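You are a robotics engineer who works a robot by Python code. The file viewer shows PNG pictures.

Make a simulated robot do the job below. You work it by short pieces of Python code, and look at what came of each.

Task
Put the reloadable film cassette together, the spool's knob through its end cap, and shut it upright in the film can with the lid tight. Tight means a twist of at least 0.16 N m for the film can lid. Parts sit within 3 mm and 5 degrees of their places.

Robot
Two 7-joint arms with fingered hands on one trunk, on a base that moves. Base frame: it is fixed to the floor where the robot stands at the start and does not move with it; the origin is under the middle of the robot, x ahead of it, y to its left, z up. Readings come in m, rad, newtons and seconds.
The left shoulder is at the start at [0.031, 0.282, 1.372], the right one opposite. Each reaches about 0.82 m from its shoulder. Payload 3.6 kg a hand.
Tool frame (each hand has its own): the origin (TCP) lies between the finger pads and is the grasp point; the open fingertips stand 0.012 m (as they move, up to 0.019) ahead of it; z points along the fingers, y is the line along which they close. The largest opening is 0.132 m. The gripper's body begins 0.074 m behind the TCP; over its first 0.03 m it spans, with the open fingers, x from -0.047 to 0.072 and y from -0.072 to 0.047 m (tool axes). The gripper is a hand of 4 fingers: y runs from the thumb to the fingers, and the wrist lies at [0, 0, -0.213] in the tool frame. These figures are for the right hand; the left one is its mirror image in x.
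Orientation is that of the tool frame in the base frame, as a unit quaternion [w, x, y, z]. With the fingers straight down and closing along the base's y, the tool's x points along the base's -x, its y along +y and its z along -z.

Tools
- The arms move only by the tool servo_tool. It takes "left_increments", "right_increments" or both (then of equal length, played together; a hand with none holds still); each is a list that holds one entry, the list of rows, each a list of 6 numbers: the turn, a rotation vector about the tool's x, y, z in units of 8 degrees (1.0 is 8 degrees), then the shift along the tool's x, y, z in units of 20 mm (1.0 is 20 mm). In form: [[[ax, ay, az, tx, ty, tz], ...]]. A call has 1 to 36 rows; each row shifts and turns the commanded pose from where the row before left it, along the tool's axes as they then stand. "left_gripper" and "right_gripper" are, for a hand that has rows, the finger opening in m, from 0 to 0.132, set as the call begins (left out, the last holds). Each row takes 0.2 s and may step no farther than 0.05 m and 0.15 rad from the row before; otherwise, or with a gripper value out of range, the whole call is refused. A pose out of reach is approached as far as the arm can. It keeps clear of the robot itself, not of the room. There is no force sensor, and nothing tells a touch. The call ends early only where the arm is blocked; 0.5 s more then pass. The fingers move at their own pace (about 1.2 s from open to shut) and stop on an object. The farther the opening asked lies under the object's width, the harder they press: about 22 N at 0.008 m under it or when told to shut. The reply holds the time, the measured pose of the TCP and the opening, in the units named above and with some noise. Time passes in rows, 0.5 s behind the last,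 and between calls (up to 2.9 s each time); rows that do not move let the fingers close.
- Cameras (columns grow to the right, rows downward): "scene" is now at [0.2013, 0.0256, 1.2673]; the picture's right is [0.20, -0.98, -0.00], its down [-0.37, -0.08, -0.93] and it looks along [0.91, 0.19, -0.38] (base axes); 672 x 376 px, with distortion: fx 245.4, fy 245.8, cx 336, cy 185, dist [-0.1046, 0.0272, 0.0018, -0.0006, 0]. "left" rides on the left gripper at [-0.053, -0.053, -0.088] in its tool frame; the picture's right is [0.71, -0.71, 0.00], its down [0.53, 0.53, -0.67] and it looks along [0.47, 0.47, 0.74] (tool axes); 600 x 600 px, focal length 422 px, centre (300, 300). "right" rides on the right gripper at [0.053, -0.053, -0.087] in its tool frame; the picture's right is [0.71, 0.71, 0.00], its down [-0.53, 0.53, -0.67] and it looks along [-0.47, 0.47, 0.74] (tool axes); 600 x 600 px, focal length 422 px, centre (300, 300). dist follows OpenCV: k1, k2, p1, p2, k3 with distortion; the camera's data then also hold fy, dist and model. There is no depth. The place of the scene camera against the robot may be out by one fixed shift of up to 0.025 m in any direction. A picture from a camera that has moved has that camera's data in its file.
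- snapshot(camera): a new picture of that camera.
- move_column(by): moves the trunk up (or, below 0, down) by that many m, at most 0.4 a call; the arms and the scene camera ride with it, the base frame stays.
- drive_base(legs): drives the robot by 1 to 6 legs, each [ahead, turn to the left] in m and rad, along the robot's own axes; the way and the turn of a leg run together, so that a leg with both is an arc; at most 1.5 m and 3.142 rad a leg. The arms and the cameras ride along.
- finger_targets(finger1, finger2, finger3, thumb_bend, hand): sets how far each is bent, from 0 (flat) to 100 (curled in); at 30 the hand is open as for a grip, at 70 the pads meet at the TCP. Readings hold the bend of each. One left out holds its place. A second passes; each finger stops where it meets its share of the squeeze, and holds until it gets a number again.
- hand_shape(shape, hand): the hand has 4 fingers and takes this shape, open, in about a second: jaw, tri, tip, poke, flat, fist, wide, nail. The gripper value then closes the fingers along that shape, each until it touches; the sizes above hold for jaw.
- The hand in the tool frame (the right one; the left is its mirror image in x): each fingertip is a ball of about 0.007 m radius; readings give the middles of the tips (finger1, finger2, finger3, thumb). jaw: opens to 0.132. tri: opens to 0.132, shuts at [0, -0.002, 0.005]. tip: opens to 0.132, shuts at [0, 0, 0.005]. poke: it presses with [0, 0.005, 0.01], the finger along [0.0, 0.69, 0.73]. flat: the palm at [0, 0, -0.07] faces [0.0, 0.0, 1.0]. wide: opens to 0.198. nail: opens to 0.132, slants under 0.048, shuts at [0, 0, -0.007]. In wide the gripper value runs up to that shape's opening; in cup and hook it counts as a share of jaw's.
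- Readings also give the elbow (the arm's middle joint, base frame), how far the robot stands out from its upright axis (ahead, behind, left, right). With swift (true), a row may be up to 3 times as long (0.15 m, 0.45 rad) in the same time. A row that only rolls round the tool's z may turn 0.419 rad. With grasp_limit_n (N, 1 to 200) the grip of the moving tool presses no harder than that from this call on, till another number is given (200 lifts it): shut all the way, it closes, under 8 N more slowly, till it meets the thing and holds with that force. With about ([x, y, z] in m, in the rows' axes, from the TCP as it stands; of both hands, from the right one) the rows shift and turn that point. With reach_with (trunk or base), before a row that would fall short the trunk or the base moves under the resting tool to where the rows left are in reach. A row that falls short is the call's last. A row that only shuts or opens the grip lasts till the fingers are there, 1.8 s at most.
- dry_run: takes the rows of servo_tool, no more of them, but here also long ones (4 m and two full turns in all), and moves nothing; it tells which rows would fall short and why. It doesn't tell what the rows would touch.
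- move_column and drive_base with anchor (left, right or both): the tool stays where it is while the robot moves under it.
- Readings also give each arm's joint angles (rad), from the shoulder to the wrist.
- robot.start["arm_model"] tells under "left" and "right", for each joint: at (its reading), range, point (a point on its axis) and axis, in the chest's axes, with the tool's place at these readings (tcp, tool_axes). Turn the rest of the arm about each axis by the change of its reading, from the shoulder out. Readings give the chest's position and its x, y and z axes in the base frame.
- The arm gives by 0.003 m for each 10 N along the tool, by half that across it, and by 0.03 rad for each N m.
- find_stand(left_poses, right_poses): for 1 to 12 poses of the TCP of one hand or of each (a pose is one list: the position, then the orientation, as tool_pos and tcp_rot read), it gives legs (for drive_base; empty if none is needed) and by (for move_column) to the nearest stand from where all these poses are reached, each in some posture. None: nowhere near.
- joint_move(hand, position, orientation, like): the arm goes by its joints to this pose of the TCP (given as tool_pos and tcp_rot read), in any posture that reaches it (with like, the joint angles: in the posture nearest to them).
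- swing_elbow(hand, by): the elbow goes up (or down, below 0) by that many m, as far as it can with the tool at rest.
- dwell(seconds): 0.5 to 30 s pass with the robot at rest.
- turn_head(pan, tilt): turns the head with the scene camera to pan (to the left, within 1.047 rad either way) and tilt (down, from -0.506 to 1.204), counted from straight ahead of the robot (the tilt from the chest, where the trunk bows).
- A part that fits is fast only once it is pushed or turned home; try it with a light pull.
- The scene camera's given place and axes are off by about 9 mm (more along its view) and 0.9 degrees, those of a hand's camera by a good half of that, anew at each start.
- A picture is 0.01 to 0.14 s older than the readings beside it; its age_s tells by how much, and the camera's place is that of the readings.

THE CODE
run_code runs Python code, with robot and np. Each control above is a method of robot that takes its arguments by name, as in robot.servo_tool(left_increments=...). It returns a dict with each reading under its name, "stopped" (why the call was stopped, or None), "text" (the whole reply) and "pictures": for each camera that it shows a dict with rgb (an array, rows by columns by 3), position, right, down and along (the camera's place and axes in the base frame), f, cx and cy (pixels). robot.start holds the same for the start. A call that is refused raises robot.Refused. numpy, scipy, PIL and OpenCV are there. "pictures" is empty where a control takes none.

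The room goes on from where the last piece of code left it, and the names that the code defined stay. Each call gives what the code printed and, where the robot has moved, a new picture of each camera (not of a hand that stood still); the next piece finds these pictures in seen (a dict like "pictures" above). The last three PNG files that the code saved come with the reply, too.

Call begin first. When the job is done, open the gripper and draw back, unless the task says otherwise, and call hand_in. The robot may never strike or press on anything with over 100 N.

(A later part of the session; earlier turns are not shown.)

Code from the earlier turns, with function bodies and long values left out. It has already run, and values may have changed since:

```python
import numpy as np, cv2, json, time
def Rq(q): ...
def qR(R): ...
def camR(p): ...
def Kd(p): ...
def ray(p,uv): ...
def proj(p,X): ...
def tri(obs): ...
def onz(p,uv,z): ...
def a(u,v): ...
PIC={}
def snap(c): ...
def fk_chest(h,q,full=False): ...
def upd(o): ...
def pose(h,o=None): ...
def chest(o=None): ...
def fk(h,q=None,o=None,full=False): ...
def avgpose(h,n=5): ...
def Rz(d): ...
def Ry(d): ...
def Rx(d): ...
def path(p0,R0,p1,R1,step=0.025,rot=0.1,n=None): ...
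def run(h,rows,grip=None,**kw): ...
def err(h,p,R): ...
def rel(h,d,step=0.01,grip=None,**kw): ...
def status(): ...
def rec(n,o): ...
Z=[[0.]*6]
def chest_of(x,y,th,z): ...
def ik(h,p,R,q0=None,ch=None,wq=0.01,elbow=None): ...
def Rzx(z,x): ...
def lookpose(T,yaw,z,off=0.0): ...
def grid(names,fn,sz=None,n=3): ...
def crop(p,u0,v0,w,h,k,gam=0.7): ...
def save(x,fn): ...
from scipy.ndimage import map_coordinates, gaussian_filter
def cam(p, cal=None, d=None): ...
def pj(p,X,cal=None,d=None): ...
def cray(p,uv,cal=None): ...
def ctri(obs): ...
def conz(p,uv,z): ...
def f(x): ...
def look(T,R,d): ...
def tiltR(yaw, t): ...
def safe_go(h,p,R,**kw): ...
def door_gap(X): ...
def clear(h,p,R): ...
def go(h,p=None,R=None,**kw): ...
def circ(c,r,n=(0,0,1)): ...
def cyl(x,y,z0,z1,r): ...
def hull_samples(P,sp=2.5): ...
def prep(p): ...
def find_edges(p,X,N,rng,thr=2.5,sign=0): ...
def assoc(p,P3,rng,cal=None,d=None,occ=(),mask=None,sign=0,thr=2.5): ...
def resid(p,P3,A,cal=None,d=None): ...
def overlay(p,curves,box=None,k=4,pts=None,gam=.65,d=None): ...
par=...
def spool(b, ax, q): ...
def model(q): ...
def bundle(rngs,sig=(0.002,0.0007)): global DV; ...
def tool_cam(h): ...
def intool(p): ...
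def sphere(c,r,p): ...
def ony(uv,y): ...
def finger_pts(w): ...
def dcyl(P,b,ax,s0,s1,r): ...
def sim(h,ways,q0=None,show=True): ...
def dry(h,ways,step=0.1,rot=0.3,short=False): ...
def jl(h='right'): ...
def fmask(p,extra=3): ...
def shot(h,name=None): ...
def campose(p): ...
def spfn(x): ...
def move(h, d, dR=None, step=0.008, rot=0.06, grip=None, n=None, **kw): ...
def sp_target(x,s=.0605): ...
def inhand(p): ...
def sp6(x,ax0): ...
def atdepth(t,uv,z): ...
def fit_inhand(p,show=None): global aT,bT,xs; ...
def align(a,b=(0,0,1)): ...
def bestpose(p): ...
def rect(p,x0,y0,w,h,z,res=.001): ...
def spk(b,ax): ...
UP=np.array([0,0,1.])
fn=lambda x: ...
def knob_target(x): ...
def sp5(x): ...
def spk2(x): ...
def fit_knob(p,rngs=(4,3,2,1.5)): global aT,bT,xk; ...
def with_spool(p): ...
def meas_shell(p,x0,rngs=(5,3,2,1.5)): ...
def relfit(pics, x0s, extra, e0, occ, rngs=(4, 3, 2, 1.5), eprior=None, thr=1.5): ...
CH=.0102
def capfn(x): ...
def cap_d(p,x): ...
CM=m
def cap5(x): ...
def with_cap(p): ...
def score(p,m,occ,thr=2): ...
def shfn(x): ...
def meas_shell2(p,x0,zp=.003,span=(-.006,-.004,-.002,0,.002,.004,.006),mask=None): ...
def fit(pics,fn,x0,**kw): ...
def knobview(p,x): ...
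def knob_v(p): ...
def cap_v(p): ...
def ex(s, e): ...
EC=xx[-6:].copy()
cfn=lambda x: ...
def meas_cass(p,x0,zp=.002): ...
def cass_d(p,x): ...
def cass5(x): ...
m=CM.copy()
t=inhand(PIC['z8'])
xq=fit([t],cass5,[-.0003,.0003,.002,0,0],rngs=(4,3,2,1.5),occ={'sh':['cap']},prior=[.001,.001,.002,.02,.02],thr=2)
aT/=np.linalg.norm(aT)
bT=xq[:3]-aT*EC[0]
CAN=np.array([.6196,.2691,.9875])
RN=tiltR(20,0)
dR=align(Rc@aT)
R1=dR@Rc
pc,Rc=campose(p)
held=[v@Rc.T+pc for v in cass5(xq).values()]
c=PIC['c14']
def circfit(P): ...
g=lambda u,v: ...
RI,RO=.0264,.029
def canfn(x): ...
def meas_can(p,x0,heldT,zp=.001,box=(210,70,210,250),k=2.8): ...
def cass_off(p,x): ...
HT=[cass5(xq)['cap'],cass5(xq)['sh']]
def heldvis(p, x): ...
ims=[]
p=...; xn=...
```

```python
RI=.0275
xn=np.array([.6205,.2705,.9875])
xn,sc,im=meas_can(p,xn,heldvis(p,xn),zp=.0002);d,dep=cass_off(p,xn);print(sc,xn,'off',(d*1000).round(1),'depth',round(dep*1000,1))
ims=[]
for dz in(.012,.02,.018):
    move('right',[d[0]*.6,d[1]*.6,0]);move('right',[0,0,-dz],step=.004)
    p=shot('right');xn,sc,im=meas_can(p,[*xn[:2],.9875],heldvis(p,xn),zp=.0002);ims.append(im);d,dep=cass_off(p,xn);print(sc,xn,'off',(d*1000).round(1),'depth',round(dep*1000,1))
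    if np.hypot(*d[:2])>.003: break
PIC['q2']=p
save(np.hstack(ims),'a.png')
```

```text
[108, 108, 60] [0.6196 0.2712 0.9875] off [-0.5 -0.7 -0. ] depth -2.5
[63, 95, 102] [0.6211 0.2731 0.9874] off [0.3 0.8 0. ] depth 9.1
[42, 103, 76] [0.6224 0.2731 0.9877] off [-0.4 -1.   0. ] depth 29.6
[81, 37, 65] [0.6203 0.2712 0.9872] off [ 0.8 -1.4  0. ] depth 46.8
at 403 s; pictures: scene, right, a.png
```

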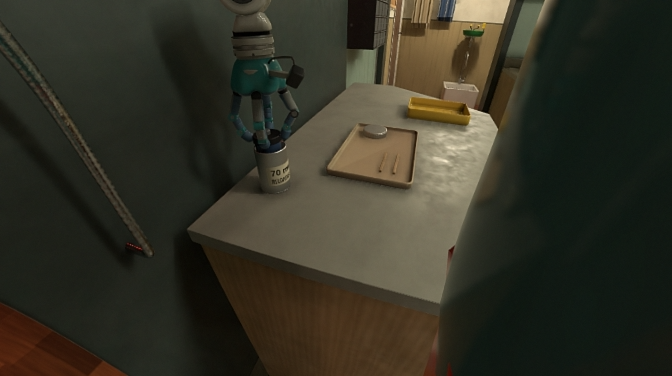

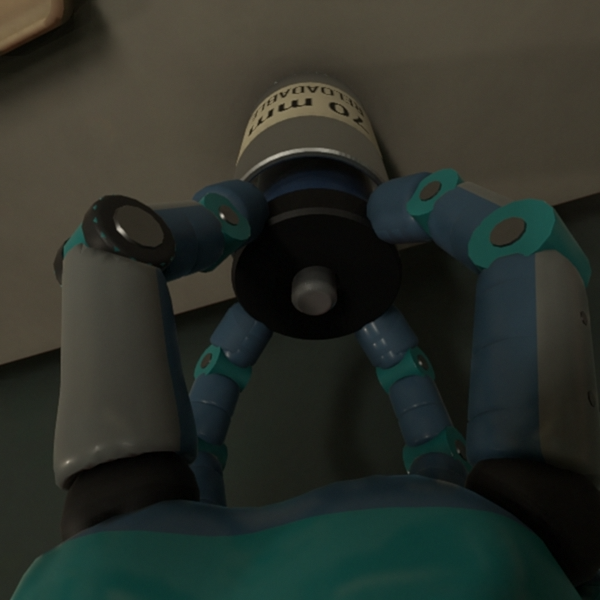

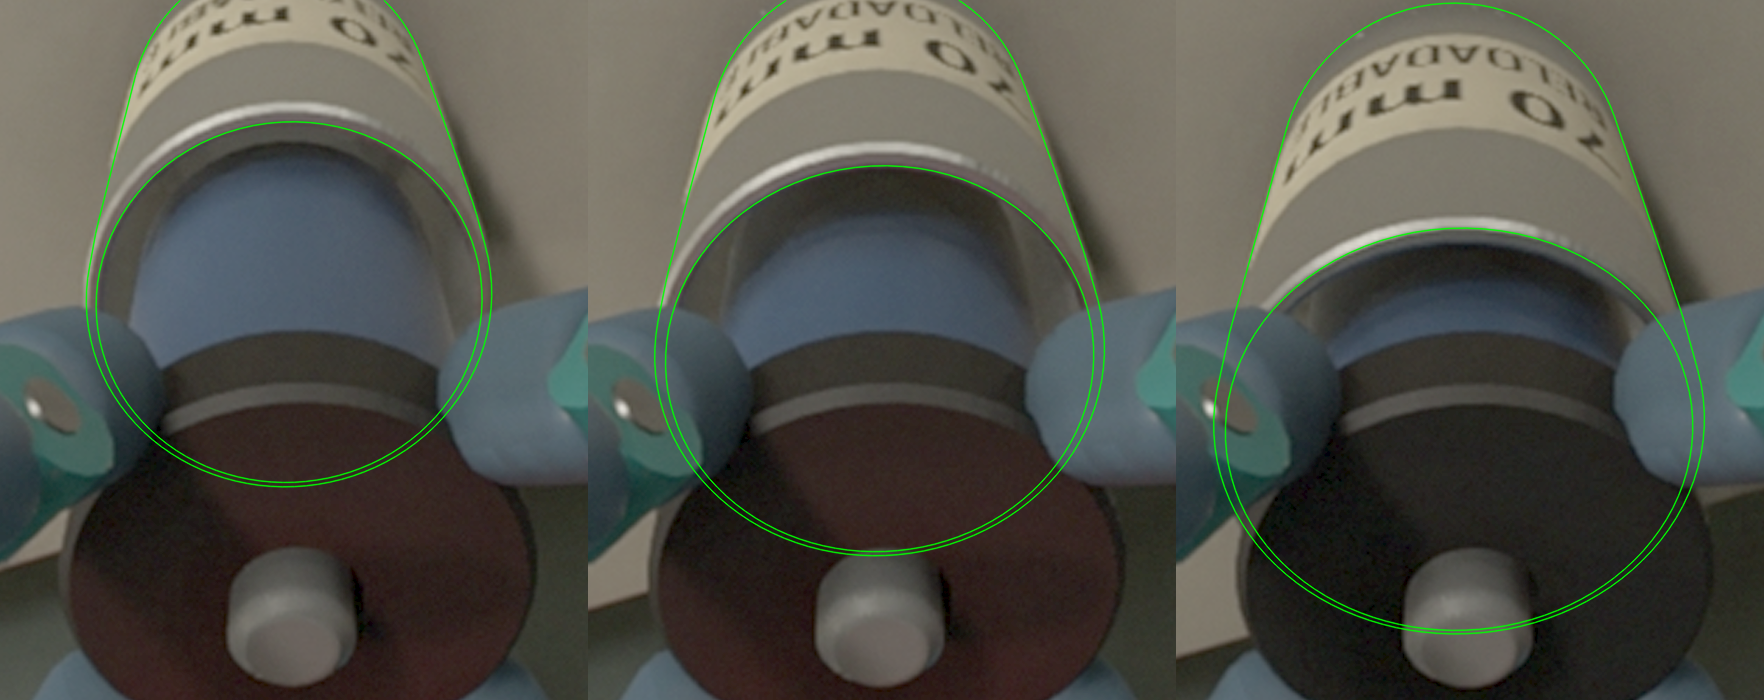

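```python
def rim_v(p):
    g=gaussian_filter(p['rgb'][140:200,300:326].astype(float).mean(2),.7).mean(1);i=g[8:].argmax()+8;return 140+i+(g[i-1]-g[i+1])/(2*(g[i-1]-2*g[i]+g[i+1]))
def rim_u(p):
    # centre of the rim's highlight arc
    g=gaussian_filter(p['rgb'].astype(float).mean(2),.8);v0=int(rim_v(p));us=np.arange(283,345);vs=[]
    for u in us:
        c=g[v0-3:v0+12,u];i=np.clip(c.argmax(),1,len(c)-2);vs.append(v0-3+i+(c[i-1]-c[i+1])/(2*(c[i-1]-2*c[i]+c[i+1])-1e-9))
    a_=np.polyfit(us,vs,2);return -a_[1]/2/a_[0]
move('right',[.0008,-.0013,0]);ims=[]
for dz in(.008,.003,.002):
    move('right',[0,0,-dz],step=.002)
    p=shot('right');xn,sc,im=meas_can(p,[.6203,.2708,.9875],heldvis(p,xn),zp=.0002);ims.append(im);d,dep=cass_off(p,xn);print(sc,xn,'off',(d*1000).round(1),'depth',round(dep*1000,1),'rim v %.1f u %.1f'%(rim_v(p),rim_u(p)),fk('right')[0],p['tips'][:,2])
PIC['q3']=p
save(np.hstack(ims),'a.png');save(crop(p,230,140,170,100,9,.5),'b.png')
```

```text
[26, 97, 77] [0.6201 0.2719 0.9872] off [-1.6  0.4  0. ] depth 53.7 rim v 162.0 u 323.1 [0.6223 0.27   1.0076] [0.005  0.0049 0.0051 0.0051]
[42, 98, 73] [0.621  0.2717 0.9872] off [-1.3  0.1  0. ] depth 56.2 rim v 165.1 u 321.9 [0.6213 0.2705 1.005 ] [0.005  0.0049 0.0051 0.0051]
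[62, 53, 97] [0.6221 0.2727 0.9874] off [-1.6  0.8  0. ] depth 58.8 rim v 166.3 u 323.0 [0.6224 0.2712 1.0027] [0.005  0.0049 0.0051 0.0051]
at 408 s; pictures: scene, right, a.png, b.png
```

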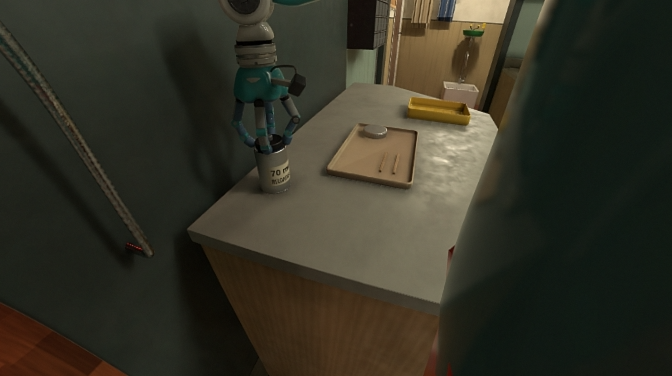

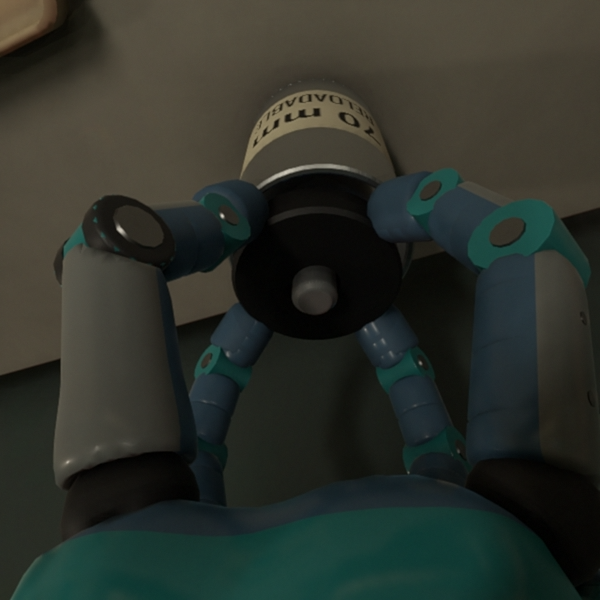

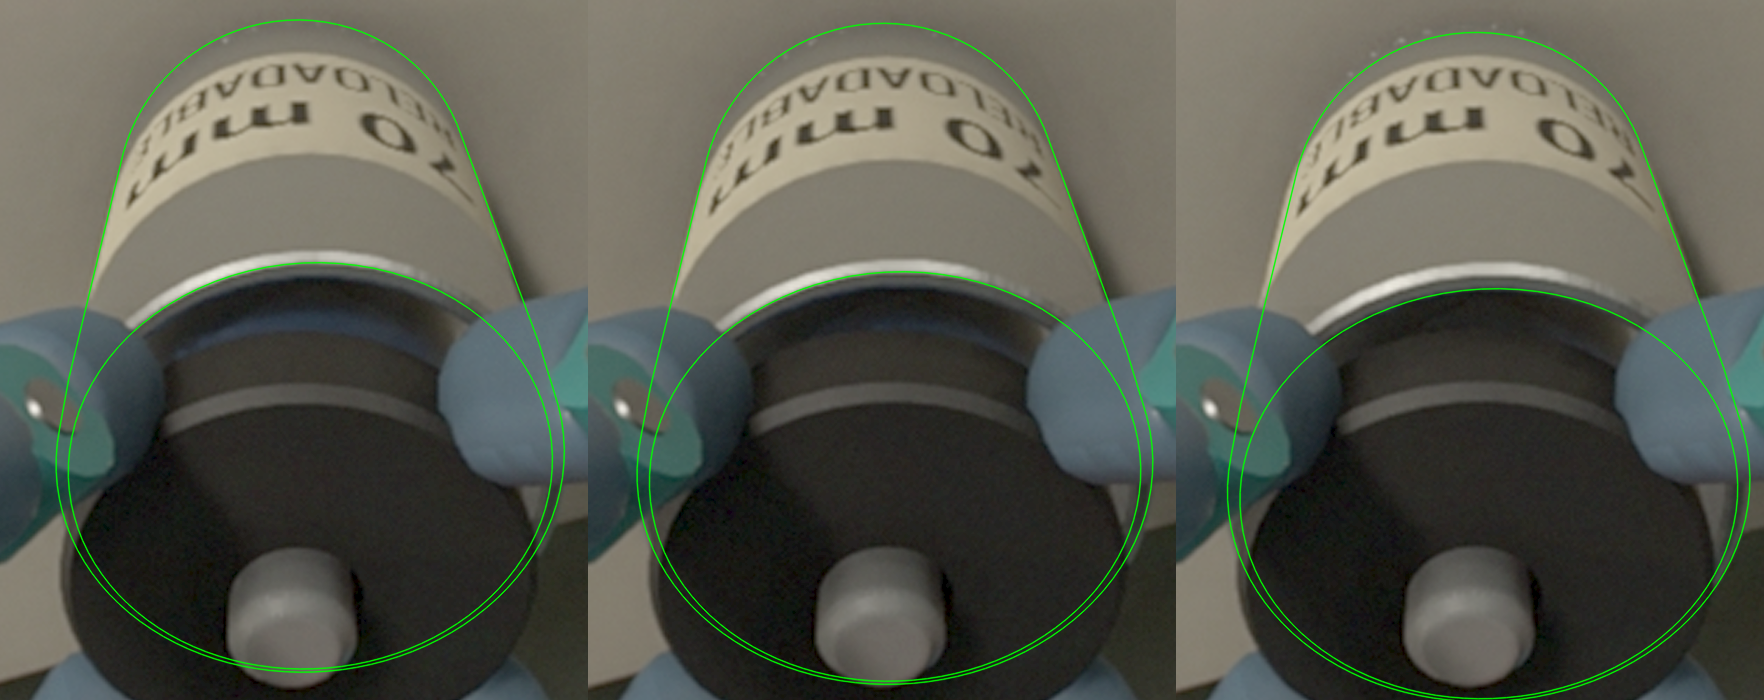

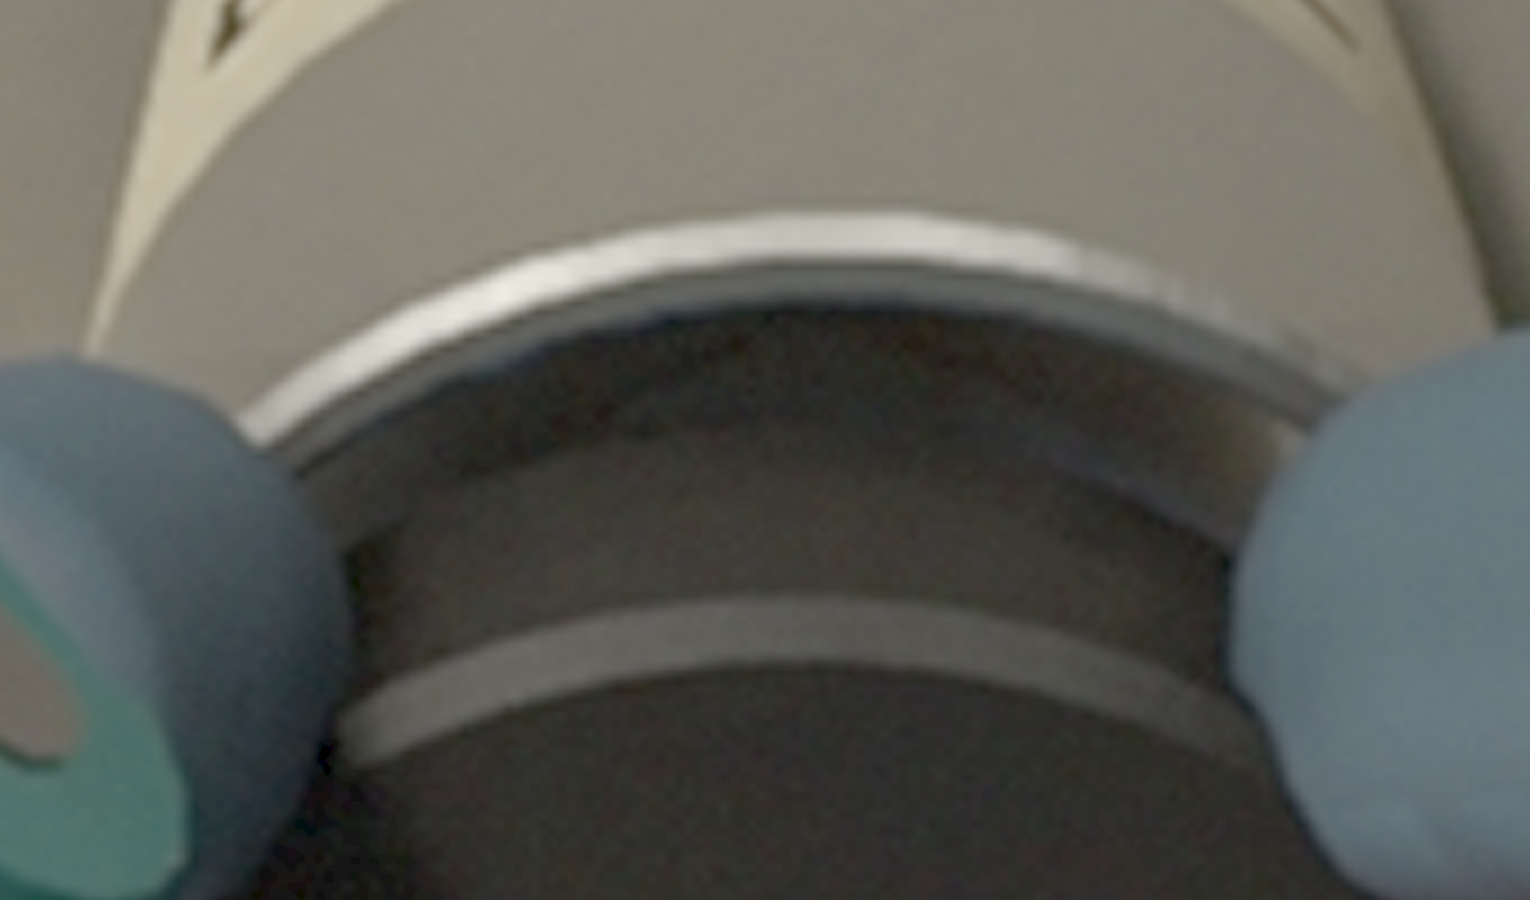

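```python
ims=[]
move('right',[-.0012,.0003,0])
for dz in(.0015,.0015,.0015):
    move('right',[0,0,-dz],step=.0015)
    p=shot('right');ims.append(crop(p,215,140,200,180,3,.5));print('rim v %.1f u %.1f'%(rim_v(p),rim_u(p)),fk('right')[0],campose(p)[0],p['tips'][:,2])
PIC['q3']=p
save(np.hstack(ims),'a.png');save(crop(p,215,140,200,180,6,.5),'b.png')
```

```text
rim v 170.3 u 318.9 [0.6209 0.2706 1.0017] [0.6219 0.2706 1.0008] [0.005  0.0049 0.0051 0.0051]
rim v 170.4 u 318.7 [0.6207 0.2705 1.001 ] [0.6215 0.2709 1.0007] [0.005  0.0049 0.0051 0.0053]
rim v 170.8 u 318.7 [0.6205 0.271  1.002 ] [0.6211 0.2708 0.9997] [0.005  0.0049 0.0051 0.0053]
at 412 s; pictures: scene, a.png, b.png
```

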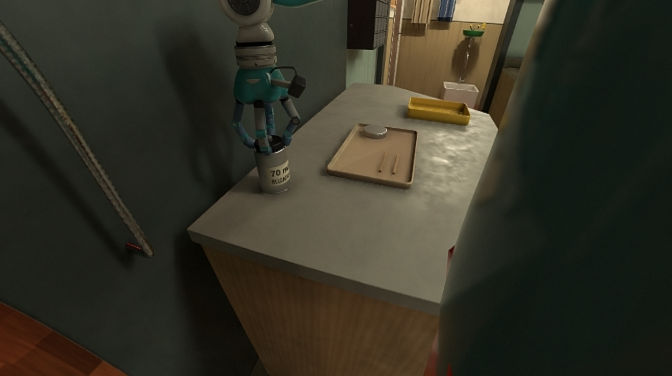

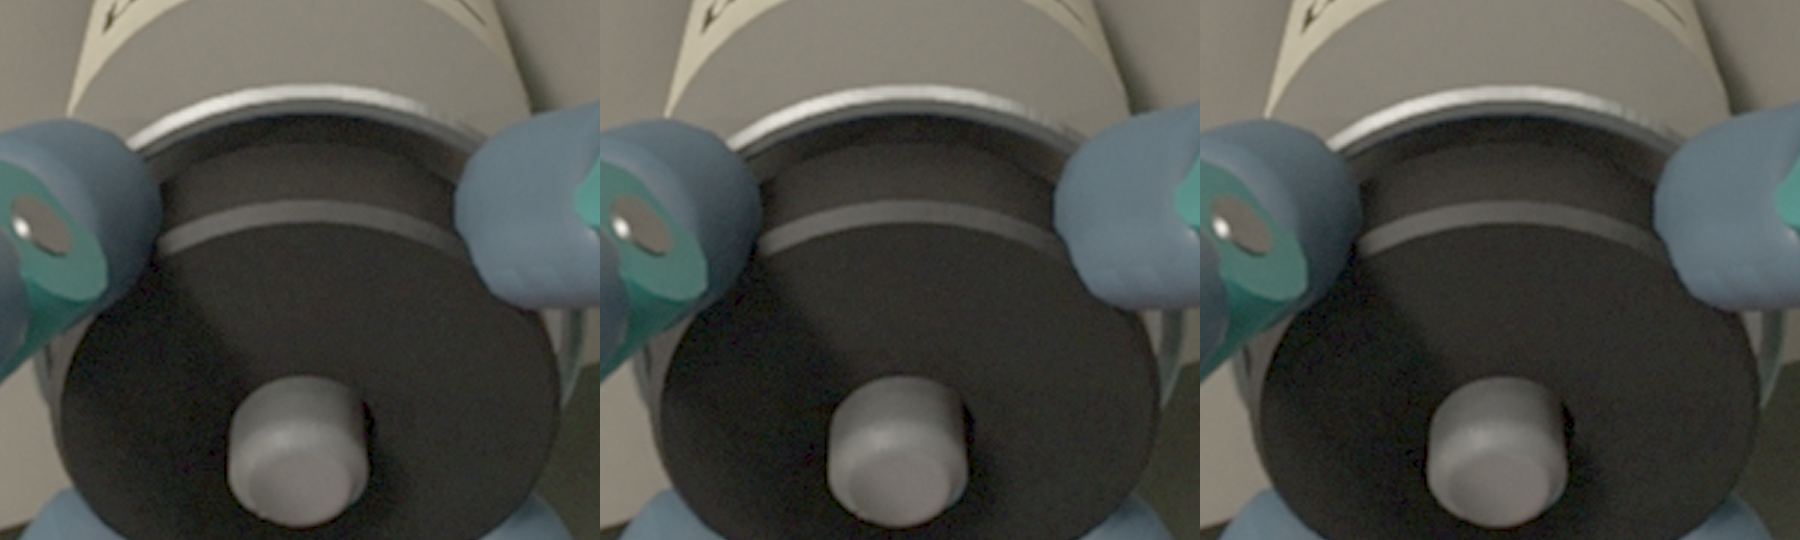

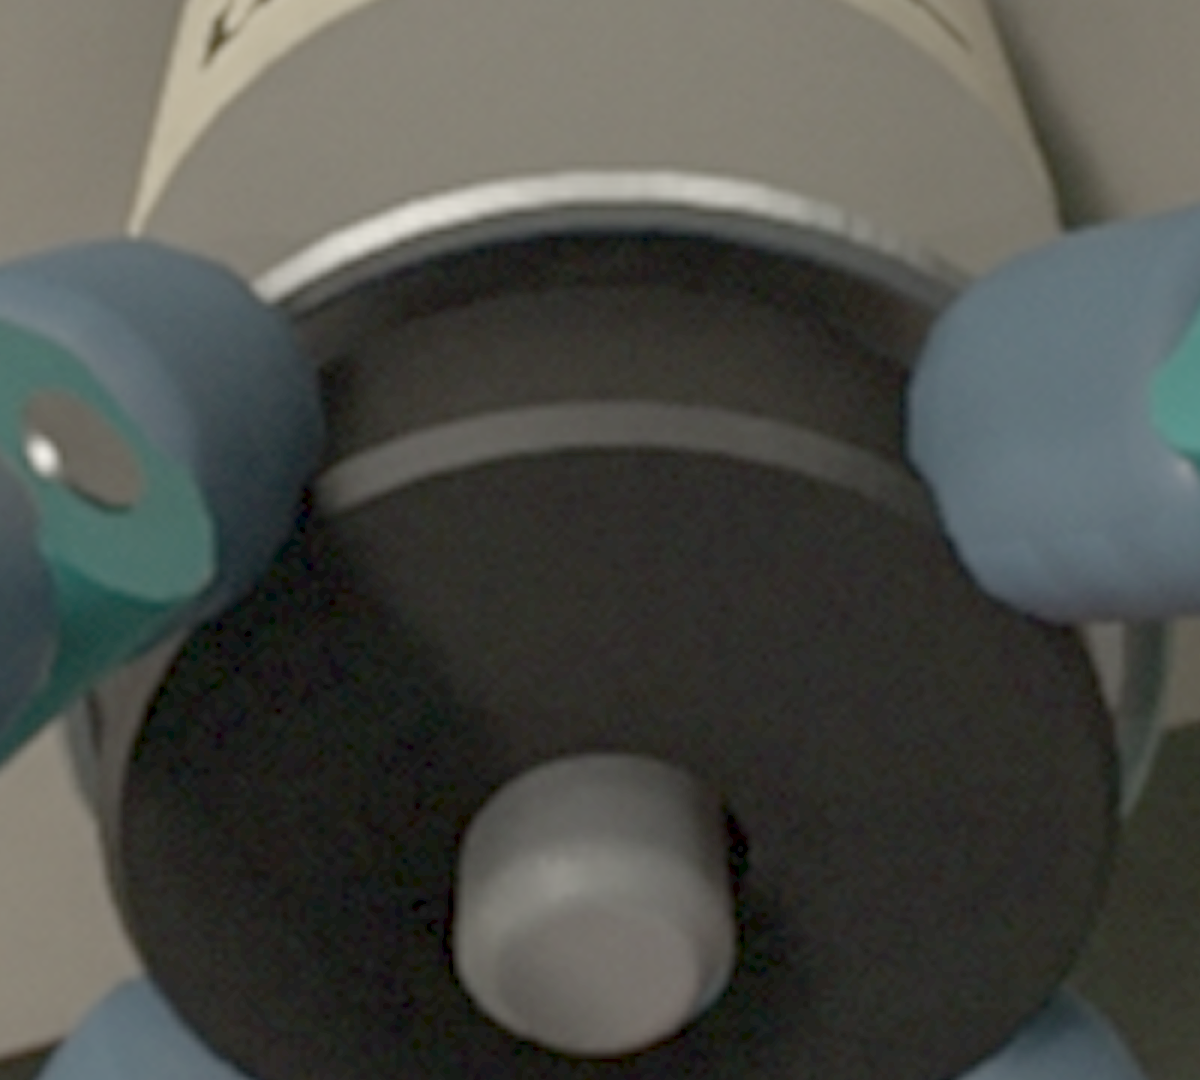

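```python
move('right',[0,0,.0033],step=.0015)
p=shot('right');print('rim v %.1f u %.1f'%(rim_v(p),rim_u(p)));v0=rim_v(p)
move('right',[-.0003,-.0006,0])
p=shot('right','q4');print('rim v %.1f u %.1f'%(rim_v(p),rim_u(p)))
save(crop(p,215,140,200,180,5,.5),'a.png')
if 170<rim_v(p)<175.5 and 315.5<rim_u(p)<322:
    o=run('right',Z*3,grip=.054);p=shot('right','q5');print(o['right_grip_width'])
    save(crop(p,200,130,230,230,4,.5),'b.png')
```

```text
rim v 170.7 u 318.7
rim v 170.7 u 318.8
0.0531
at 417 s; pictures: scene, right, a.png, b.png
```

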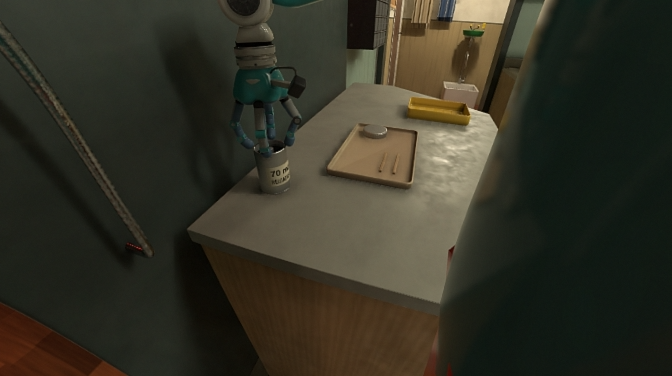

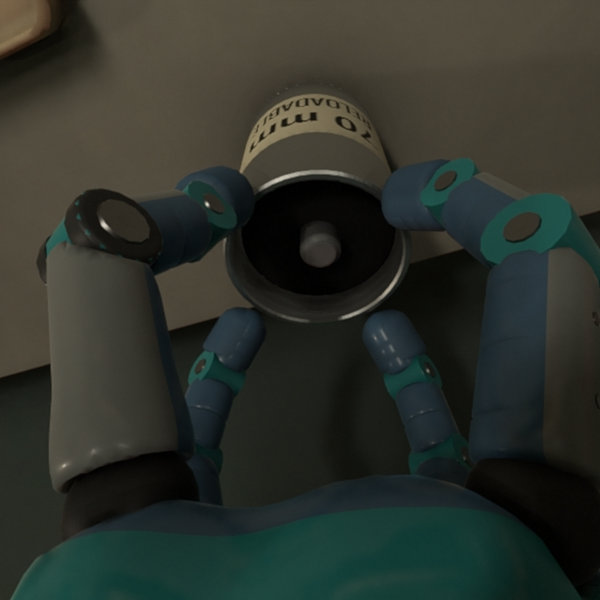

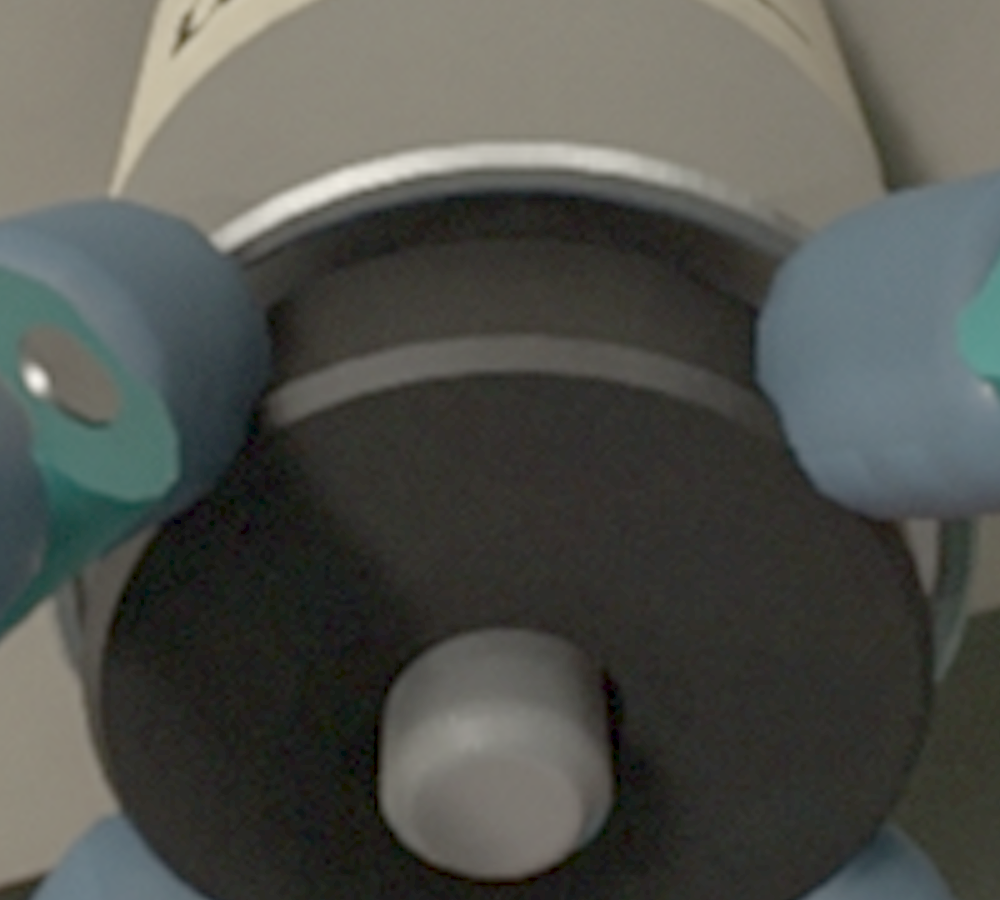

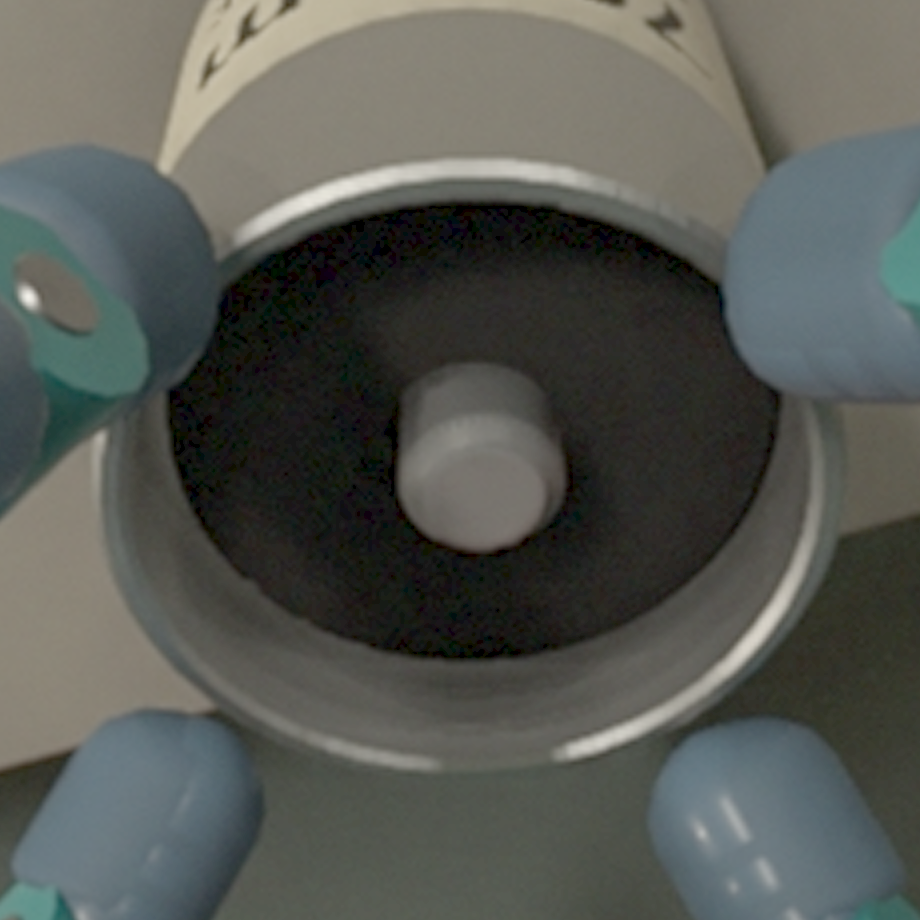

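```python
move('right',[0,0,.025],step=.005);run('right',Z*2,grip=.085)
shot('right','k1')
safe_go('right',(.612,.268,1.03),tiltR(-55,5));shot('right','k2')
safe_go('right',(.625,.26,1.03),tiltR(95,0));shot('right','k3');jl()
def ex2(s,e):
    s=np.array(s);d=canfn(s);d['i']=circ(s,.0264);d['t']=circ(s-[0,0,.0007],.029);c=s+[e[0],e[1],e[2]]
    d['cap']=circ(c,par['capr']-.0005);k=c+[e[3],e[4],0];d['end']=circ(k+[0,0,e[5]],.0047);d['knob']=np.vstack([circ(k,.0065),circ(k+[0,0,e[5]-.003],.0065),d['end']]);return d
pics=[PIC[n] for n in('q5','k1','k2','k3')]
xx,ims=relfit(pics,[[.6205,.271,.9875]]*4,ex2,[0,0,-.0105,0,0,.0087],{},rngs=(7,5,3,2,1.5),eprior=[.003]*6,thr=2)
grid(ims,'a.png',n=2)
```

```text
right at [0.6139 0.2666 1.0307] err mm [-1.9  1.4 -0.7] deg [-0.08  0.12 -0.07] w 0.0844
right at [0.6239 0.2604 1.0314] err mm [ 1.1 -0.4 -1.4] deg [ 0.14  0.49 -0.27] w 0.0844
   q [ 1.122  1.253 -1.26   1.78   1.518 -1.356 -1.283] el [0.698, -0.0114, 1.3111] chest z 1.3044 t 430.0
[[0.6215 0.2732 0.9837]
 [0.6203 0.2705 0.9861]
 [0.6232 0.2708 0.9833]
 [0.6164 0.2737 0.9808]] [-0.6448 -0.3075 -9.9584 -1.421  -0.939  10.5593]
at 430 s; pictures: scene, right, a.png
```

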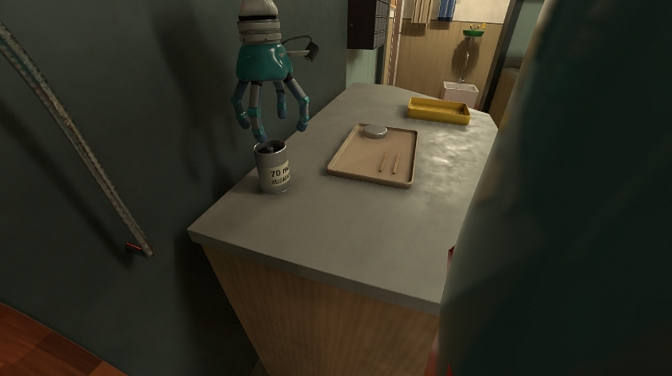

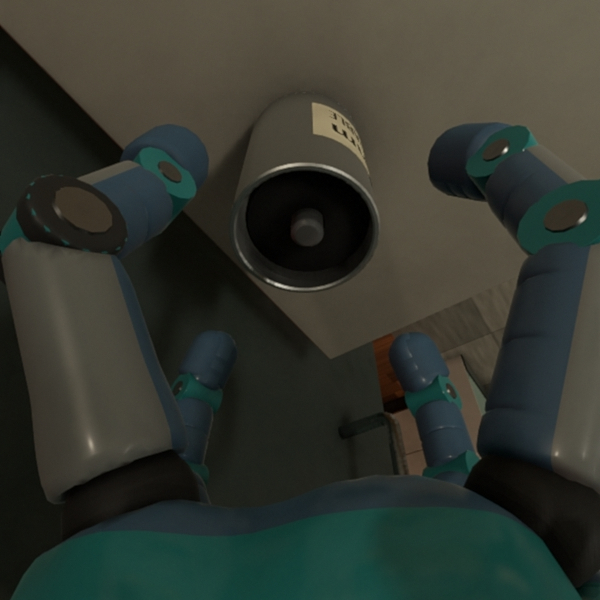

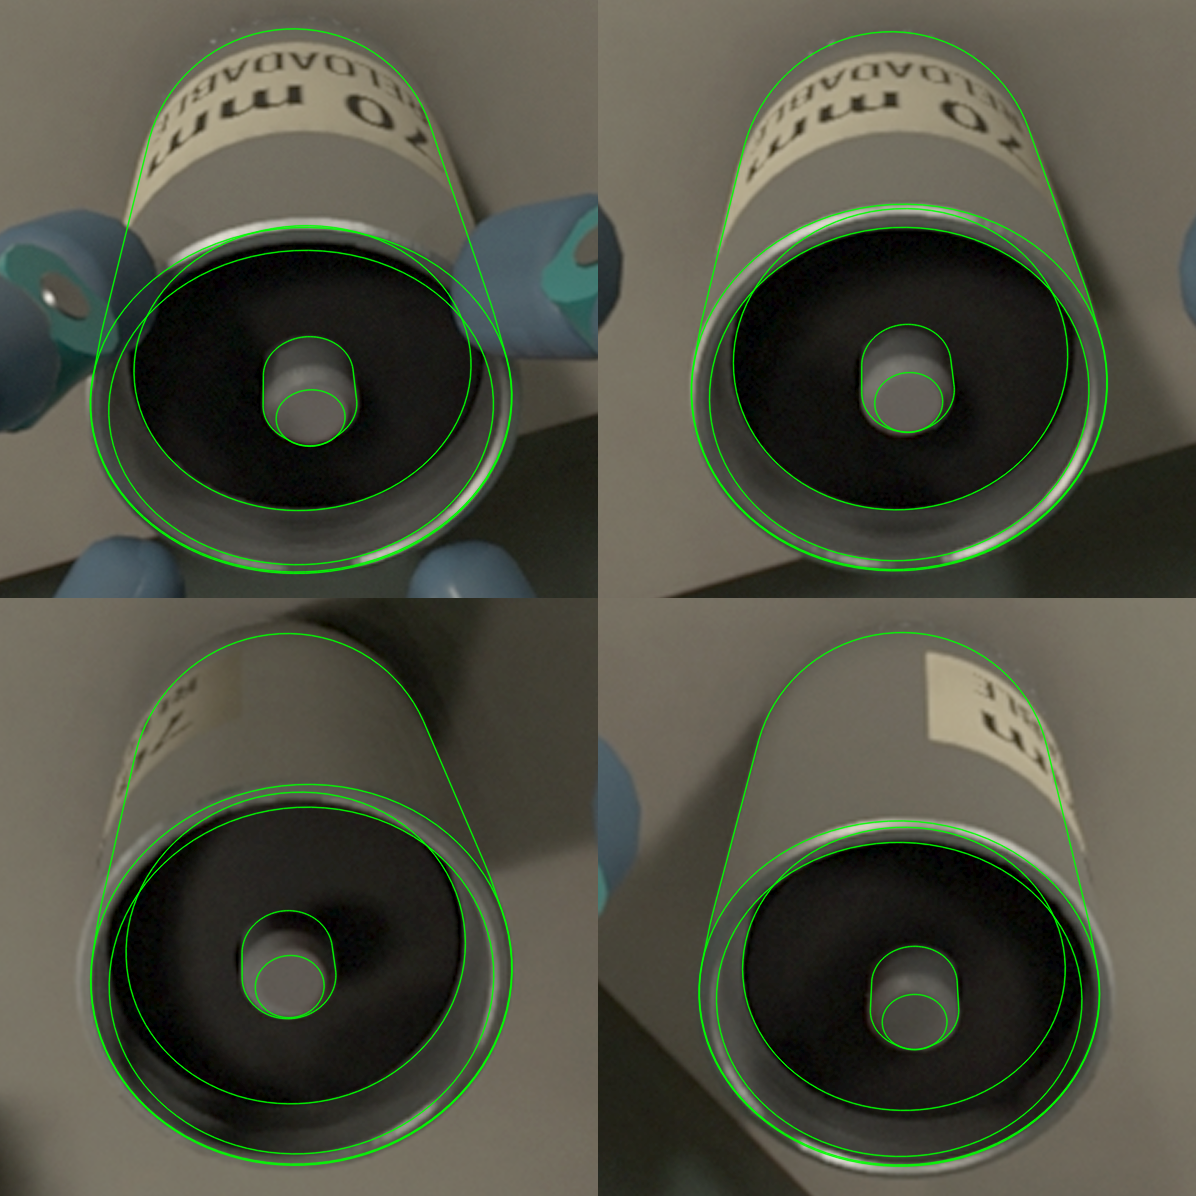

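```python
obs=[];rims=[];ims=[]
def rimfn(x): return dict(t=np.vstack([circ(np.array(x[:3])-[0,0,.001],.029),circ(x[:3],.0282)]))
for n in('q5','k1','k2','k3'):
    p=PIC[n];c=pj(p,[.6205,.271,.9885])[0];m=p['mask'].copy();m[:int(c[1])-25]=0;p2=dict(p);p2['mask']=m
    best=[]
    for dx in(-.002,0,.002):
        for dy in(-.002,0,.002):
            x=fit([p2],rimfn,[.6205+dx,.271+dy,.9885],rngs=(3,2,1.5),prior=[.003,.003,.0003],thr=1.2,v=False);best.append((int(score(p2,rimfn(x),{},1.2)),x))
    sc,x=max(best,key=lambda b:b[0]);rims.append(x)
    kf=lambda k:dict(end=circ(k,.0047),knob=np.vstack([circ(np.array(k)-[0,0,.0087],.0065),circ(np.array(k)-[0,0,.003],.0065),circ(k,.0047)]))
    best=[]
    for dx in(-.002,0,.002):
        for dy in(-.002,0,.002):
            k=fit([p],kf,x+[dx,dy,-.002],rngs=(3,2,1.5),prior=[.003,.003,.001],thr=2,v=False);best.append((int(score(p,kf(k),{},2)),k))
    s2,k=max(best,key=lambda b:b[0]);print(n,sc,x,s2,(k-x)*1000)
    o_=cam(p)[1];obs.append((o_-x,(k-o_)/np.linalg.norm(k-o_)))
    ims.append(overlay(p,[rimfn(x)['t'],*kf(k).values()],(c[0]-105,c[1]-95,210,190),4,gam=.5))
A=sum(np.eye(3)-np.outer(v,v) for o_,v in obs);b=sum((np.eye(3)-np.outer(v,v))@o_ for o_,v in obs);print('knob top rel. rim centre',np.linalg.solve(A,b)*1000)
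grid(ims,'a.png',n=2)
```

```text
q5 63 [0.6197 0.269  0.9882] 59 [-1.571   0.1326 -0.2888]
k1 57 [0.6201 0.2685 0.9882] 47 [-1.7684  0.5611 -0.7101]
k2 86 [0.6203 0.2699 0.9889] 46 [-1.6329 -0.1475 -0.7903]
k3 52 [0.6185 0.2697 0.988 ] 40 [-1.368   0.8446 -1.1561]
knob top rel. rim centre [-1.5135  0.3772 -0.7408]
at 430 s; pictures: a.png
```

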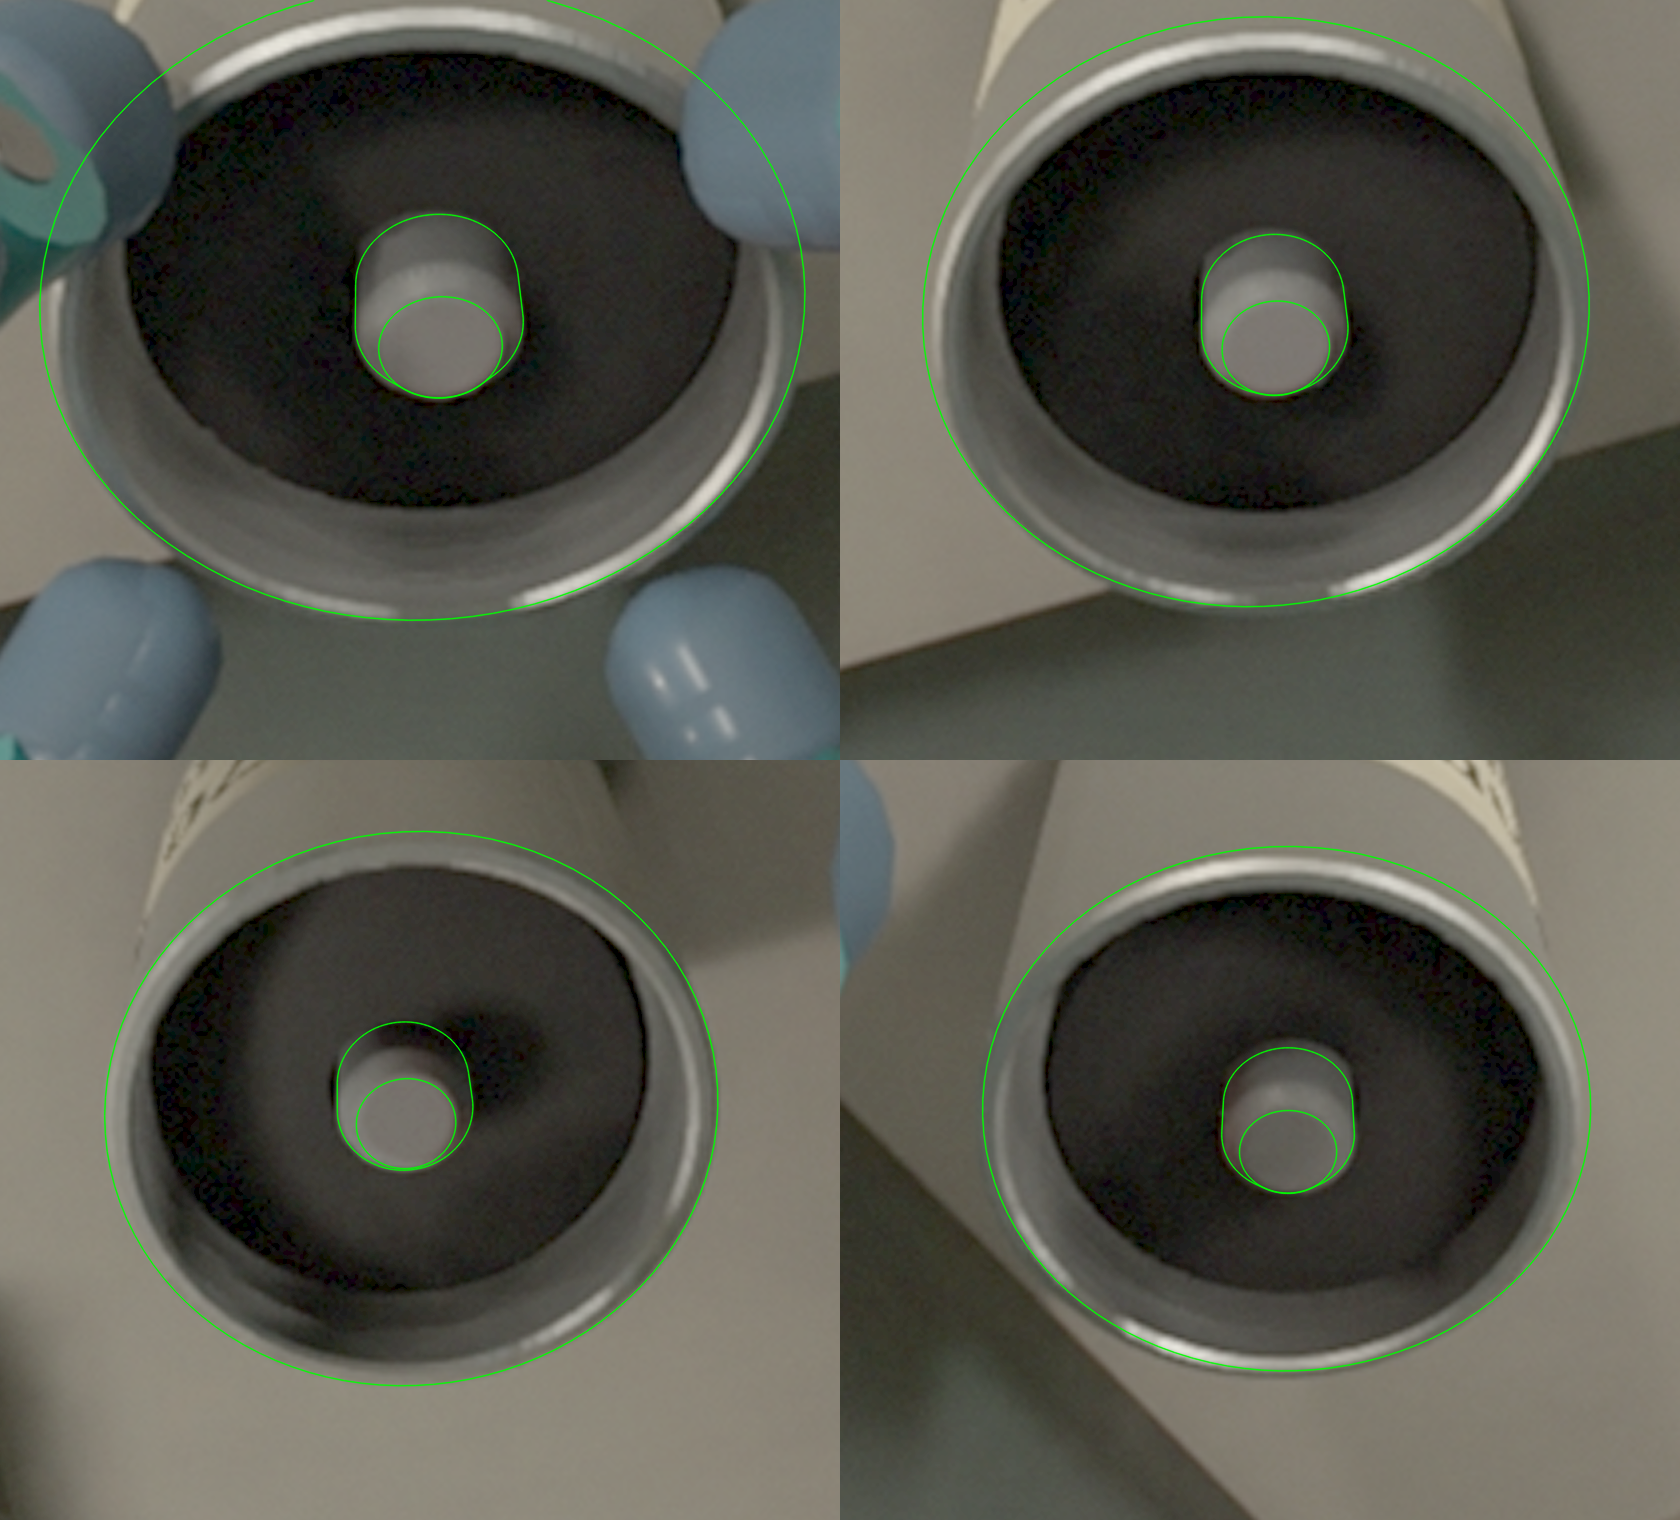

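```python
LID=np.array([par['lidx'],par['lidy'],par['lidz']]);LH=.0148;LR=.0323
RL=tiltR(-50,0)
safe_go('right',(.70,.19,1.06),tiltR(30,0))
safe_go('right',(.86,.11,1.02),RL,grip=.08)
safe_go('right',(*LID[:2],.955),RL,step=.012);jl()
def lidfn(x,ax=UP):
    x=np.array(x[:3]);return dict(o=np.vstack([circ(x-ax*LH,LR,ax),circ(x-ax*.0012,LR,ax),circ(x,LR-.0012,ax)]),t=circ(x,LR-.0018,ax))
p=shot('right','l2');xl=fit([p],lambda x:{'o':lidfn(x)['o']},LID,rngs=(5,3,2,1.5),prior=[.002,.002,.001]);print(campose(p)[0],p['tcp'],campose(p)[1][:,2])
save(np.hstack([overlay(p,list(lidfn(xl).values()),(190,100,250,230),3.6,gam=.6),crop(p,190,100,250,230,3.6,.6)]),'a.png')
```

```text
right at [0.6994 0.1902 1.0583] err mm [ 0.6 -0.2  1.7] deg [-0.11 -0.03  0.09] w 0.0844
right at [0.8613 0.1111 1.0213] err mm [-1.3 -1.1 -1.3] deg [ 0.12 -0.56 -0.1 ] w 0.0797
right at [0.9039 0.1012 0.9539] err mm [1.4 1.9 1.1] deg [-0.15 -0.06  0.31] w 0.0797
   q [ 0.824  1.384 -1.29   0.935  1.861 -1.134  0.152] el [0.7064, -0.0805, 1.2825] chest z 1.303 t 438.0
fit [0.9089 0.103  0.9229] n 186 med|r| 0.30 inl 0.78
[0.9051 0.1014 0.9549] [0.9038 0.1014 0.9539] [ 0.0012  0.0022 -1.    ]
at 439 s; pictures: scene, right, a.png
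```

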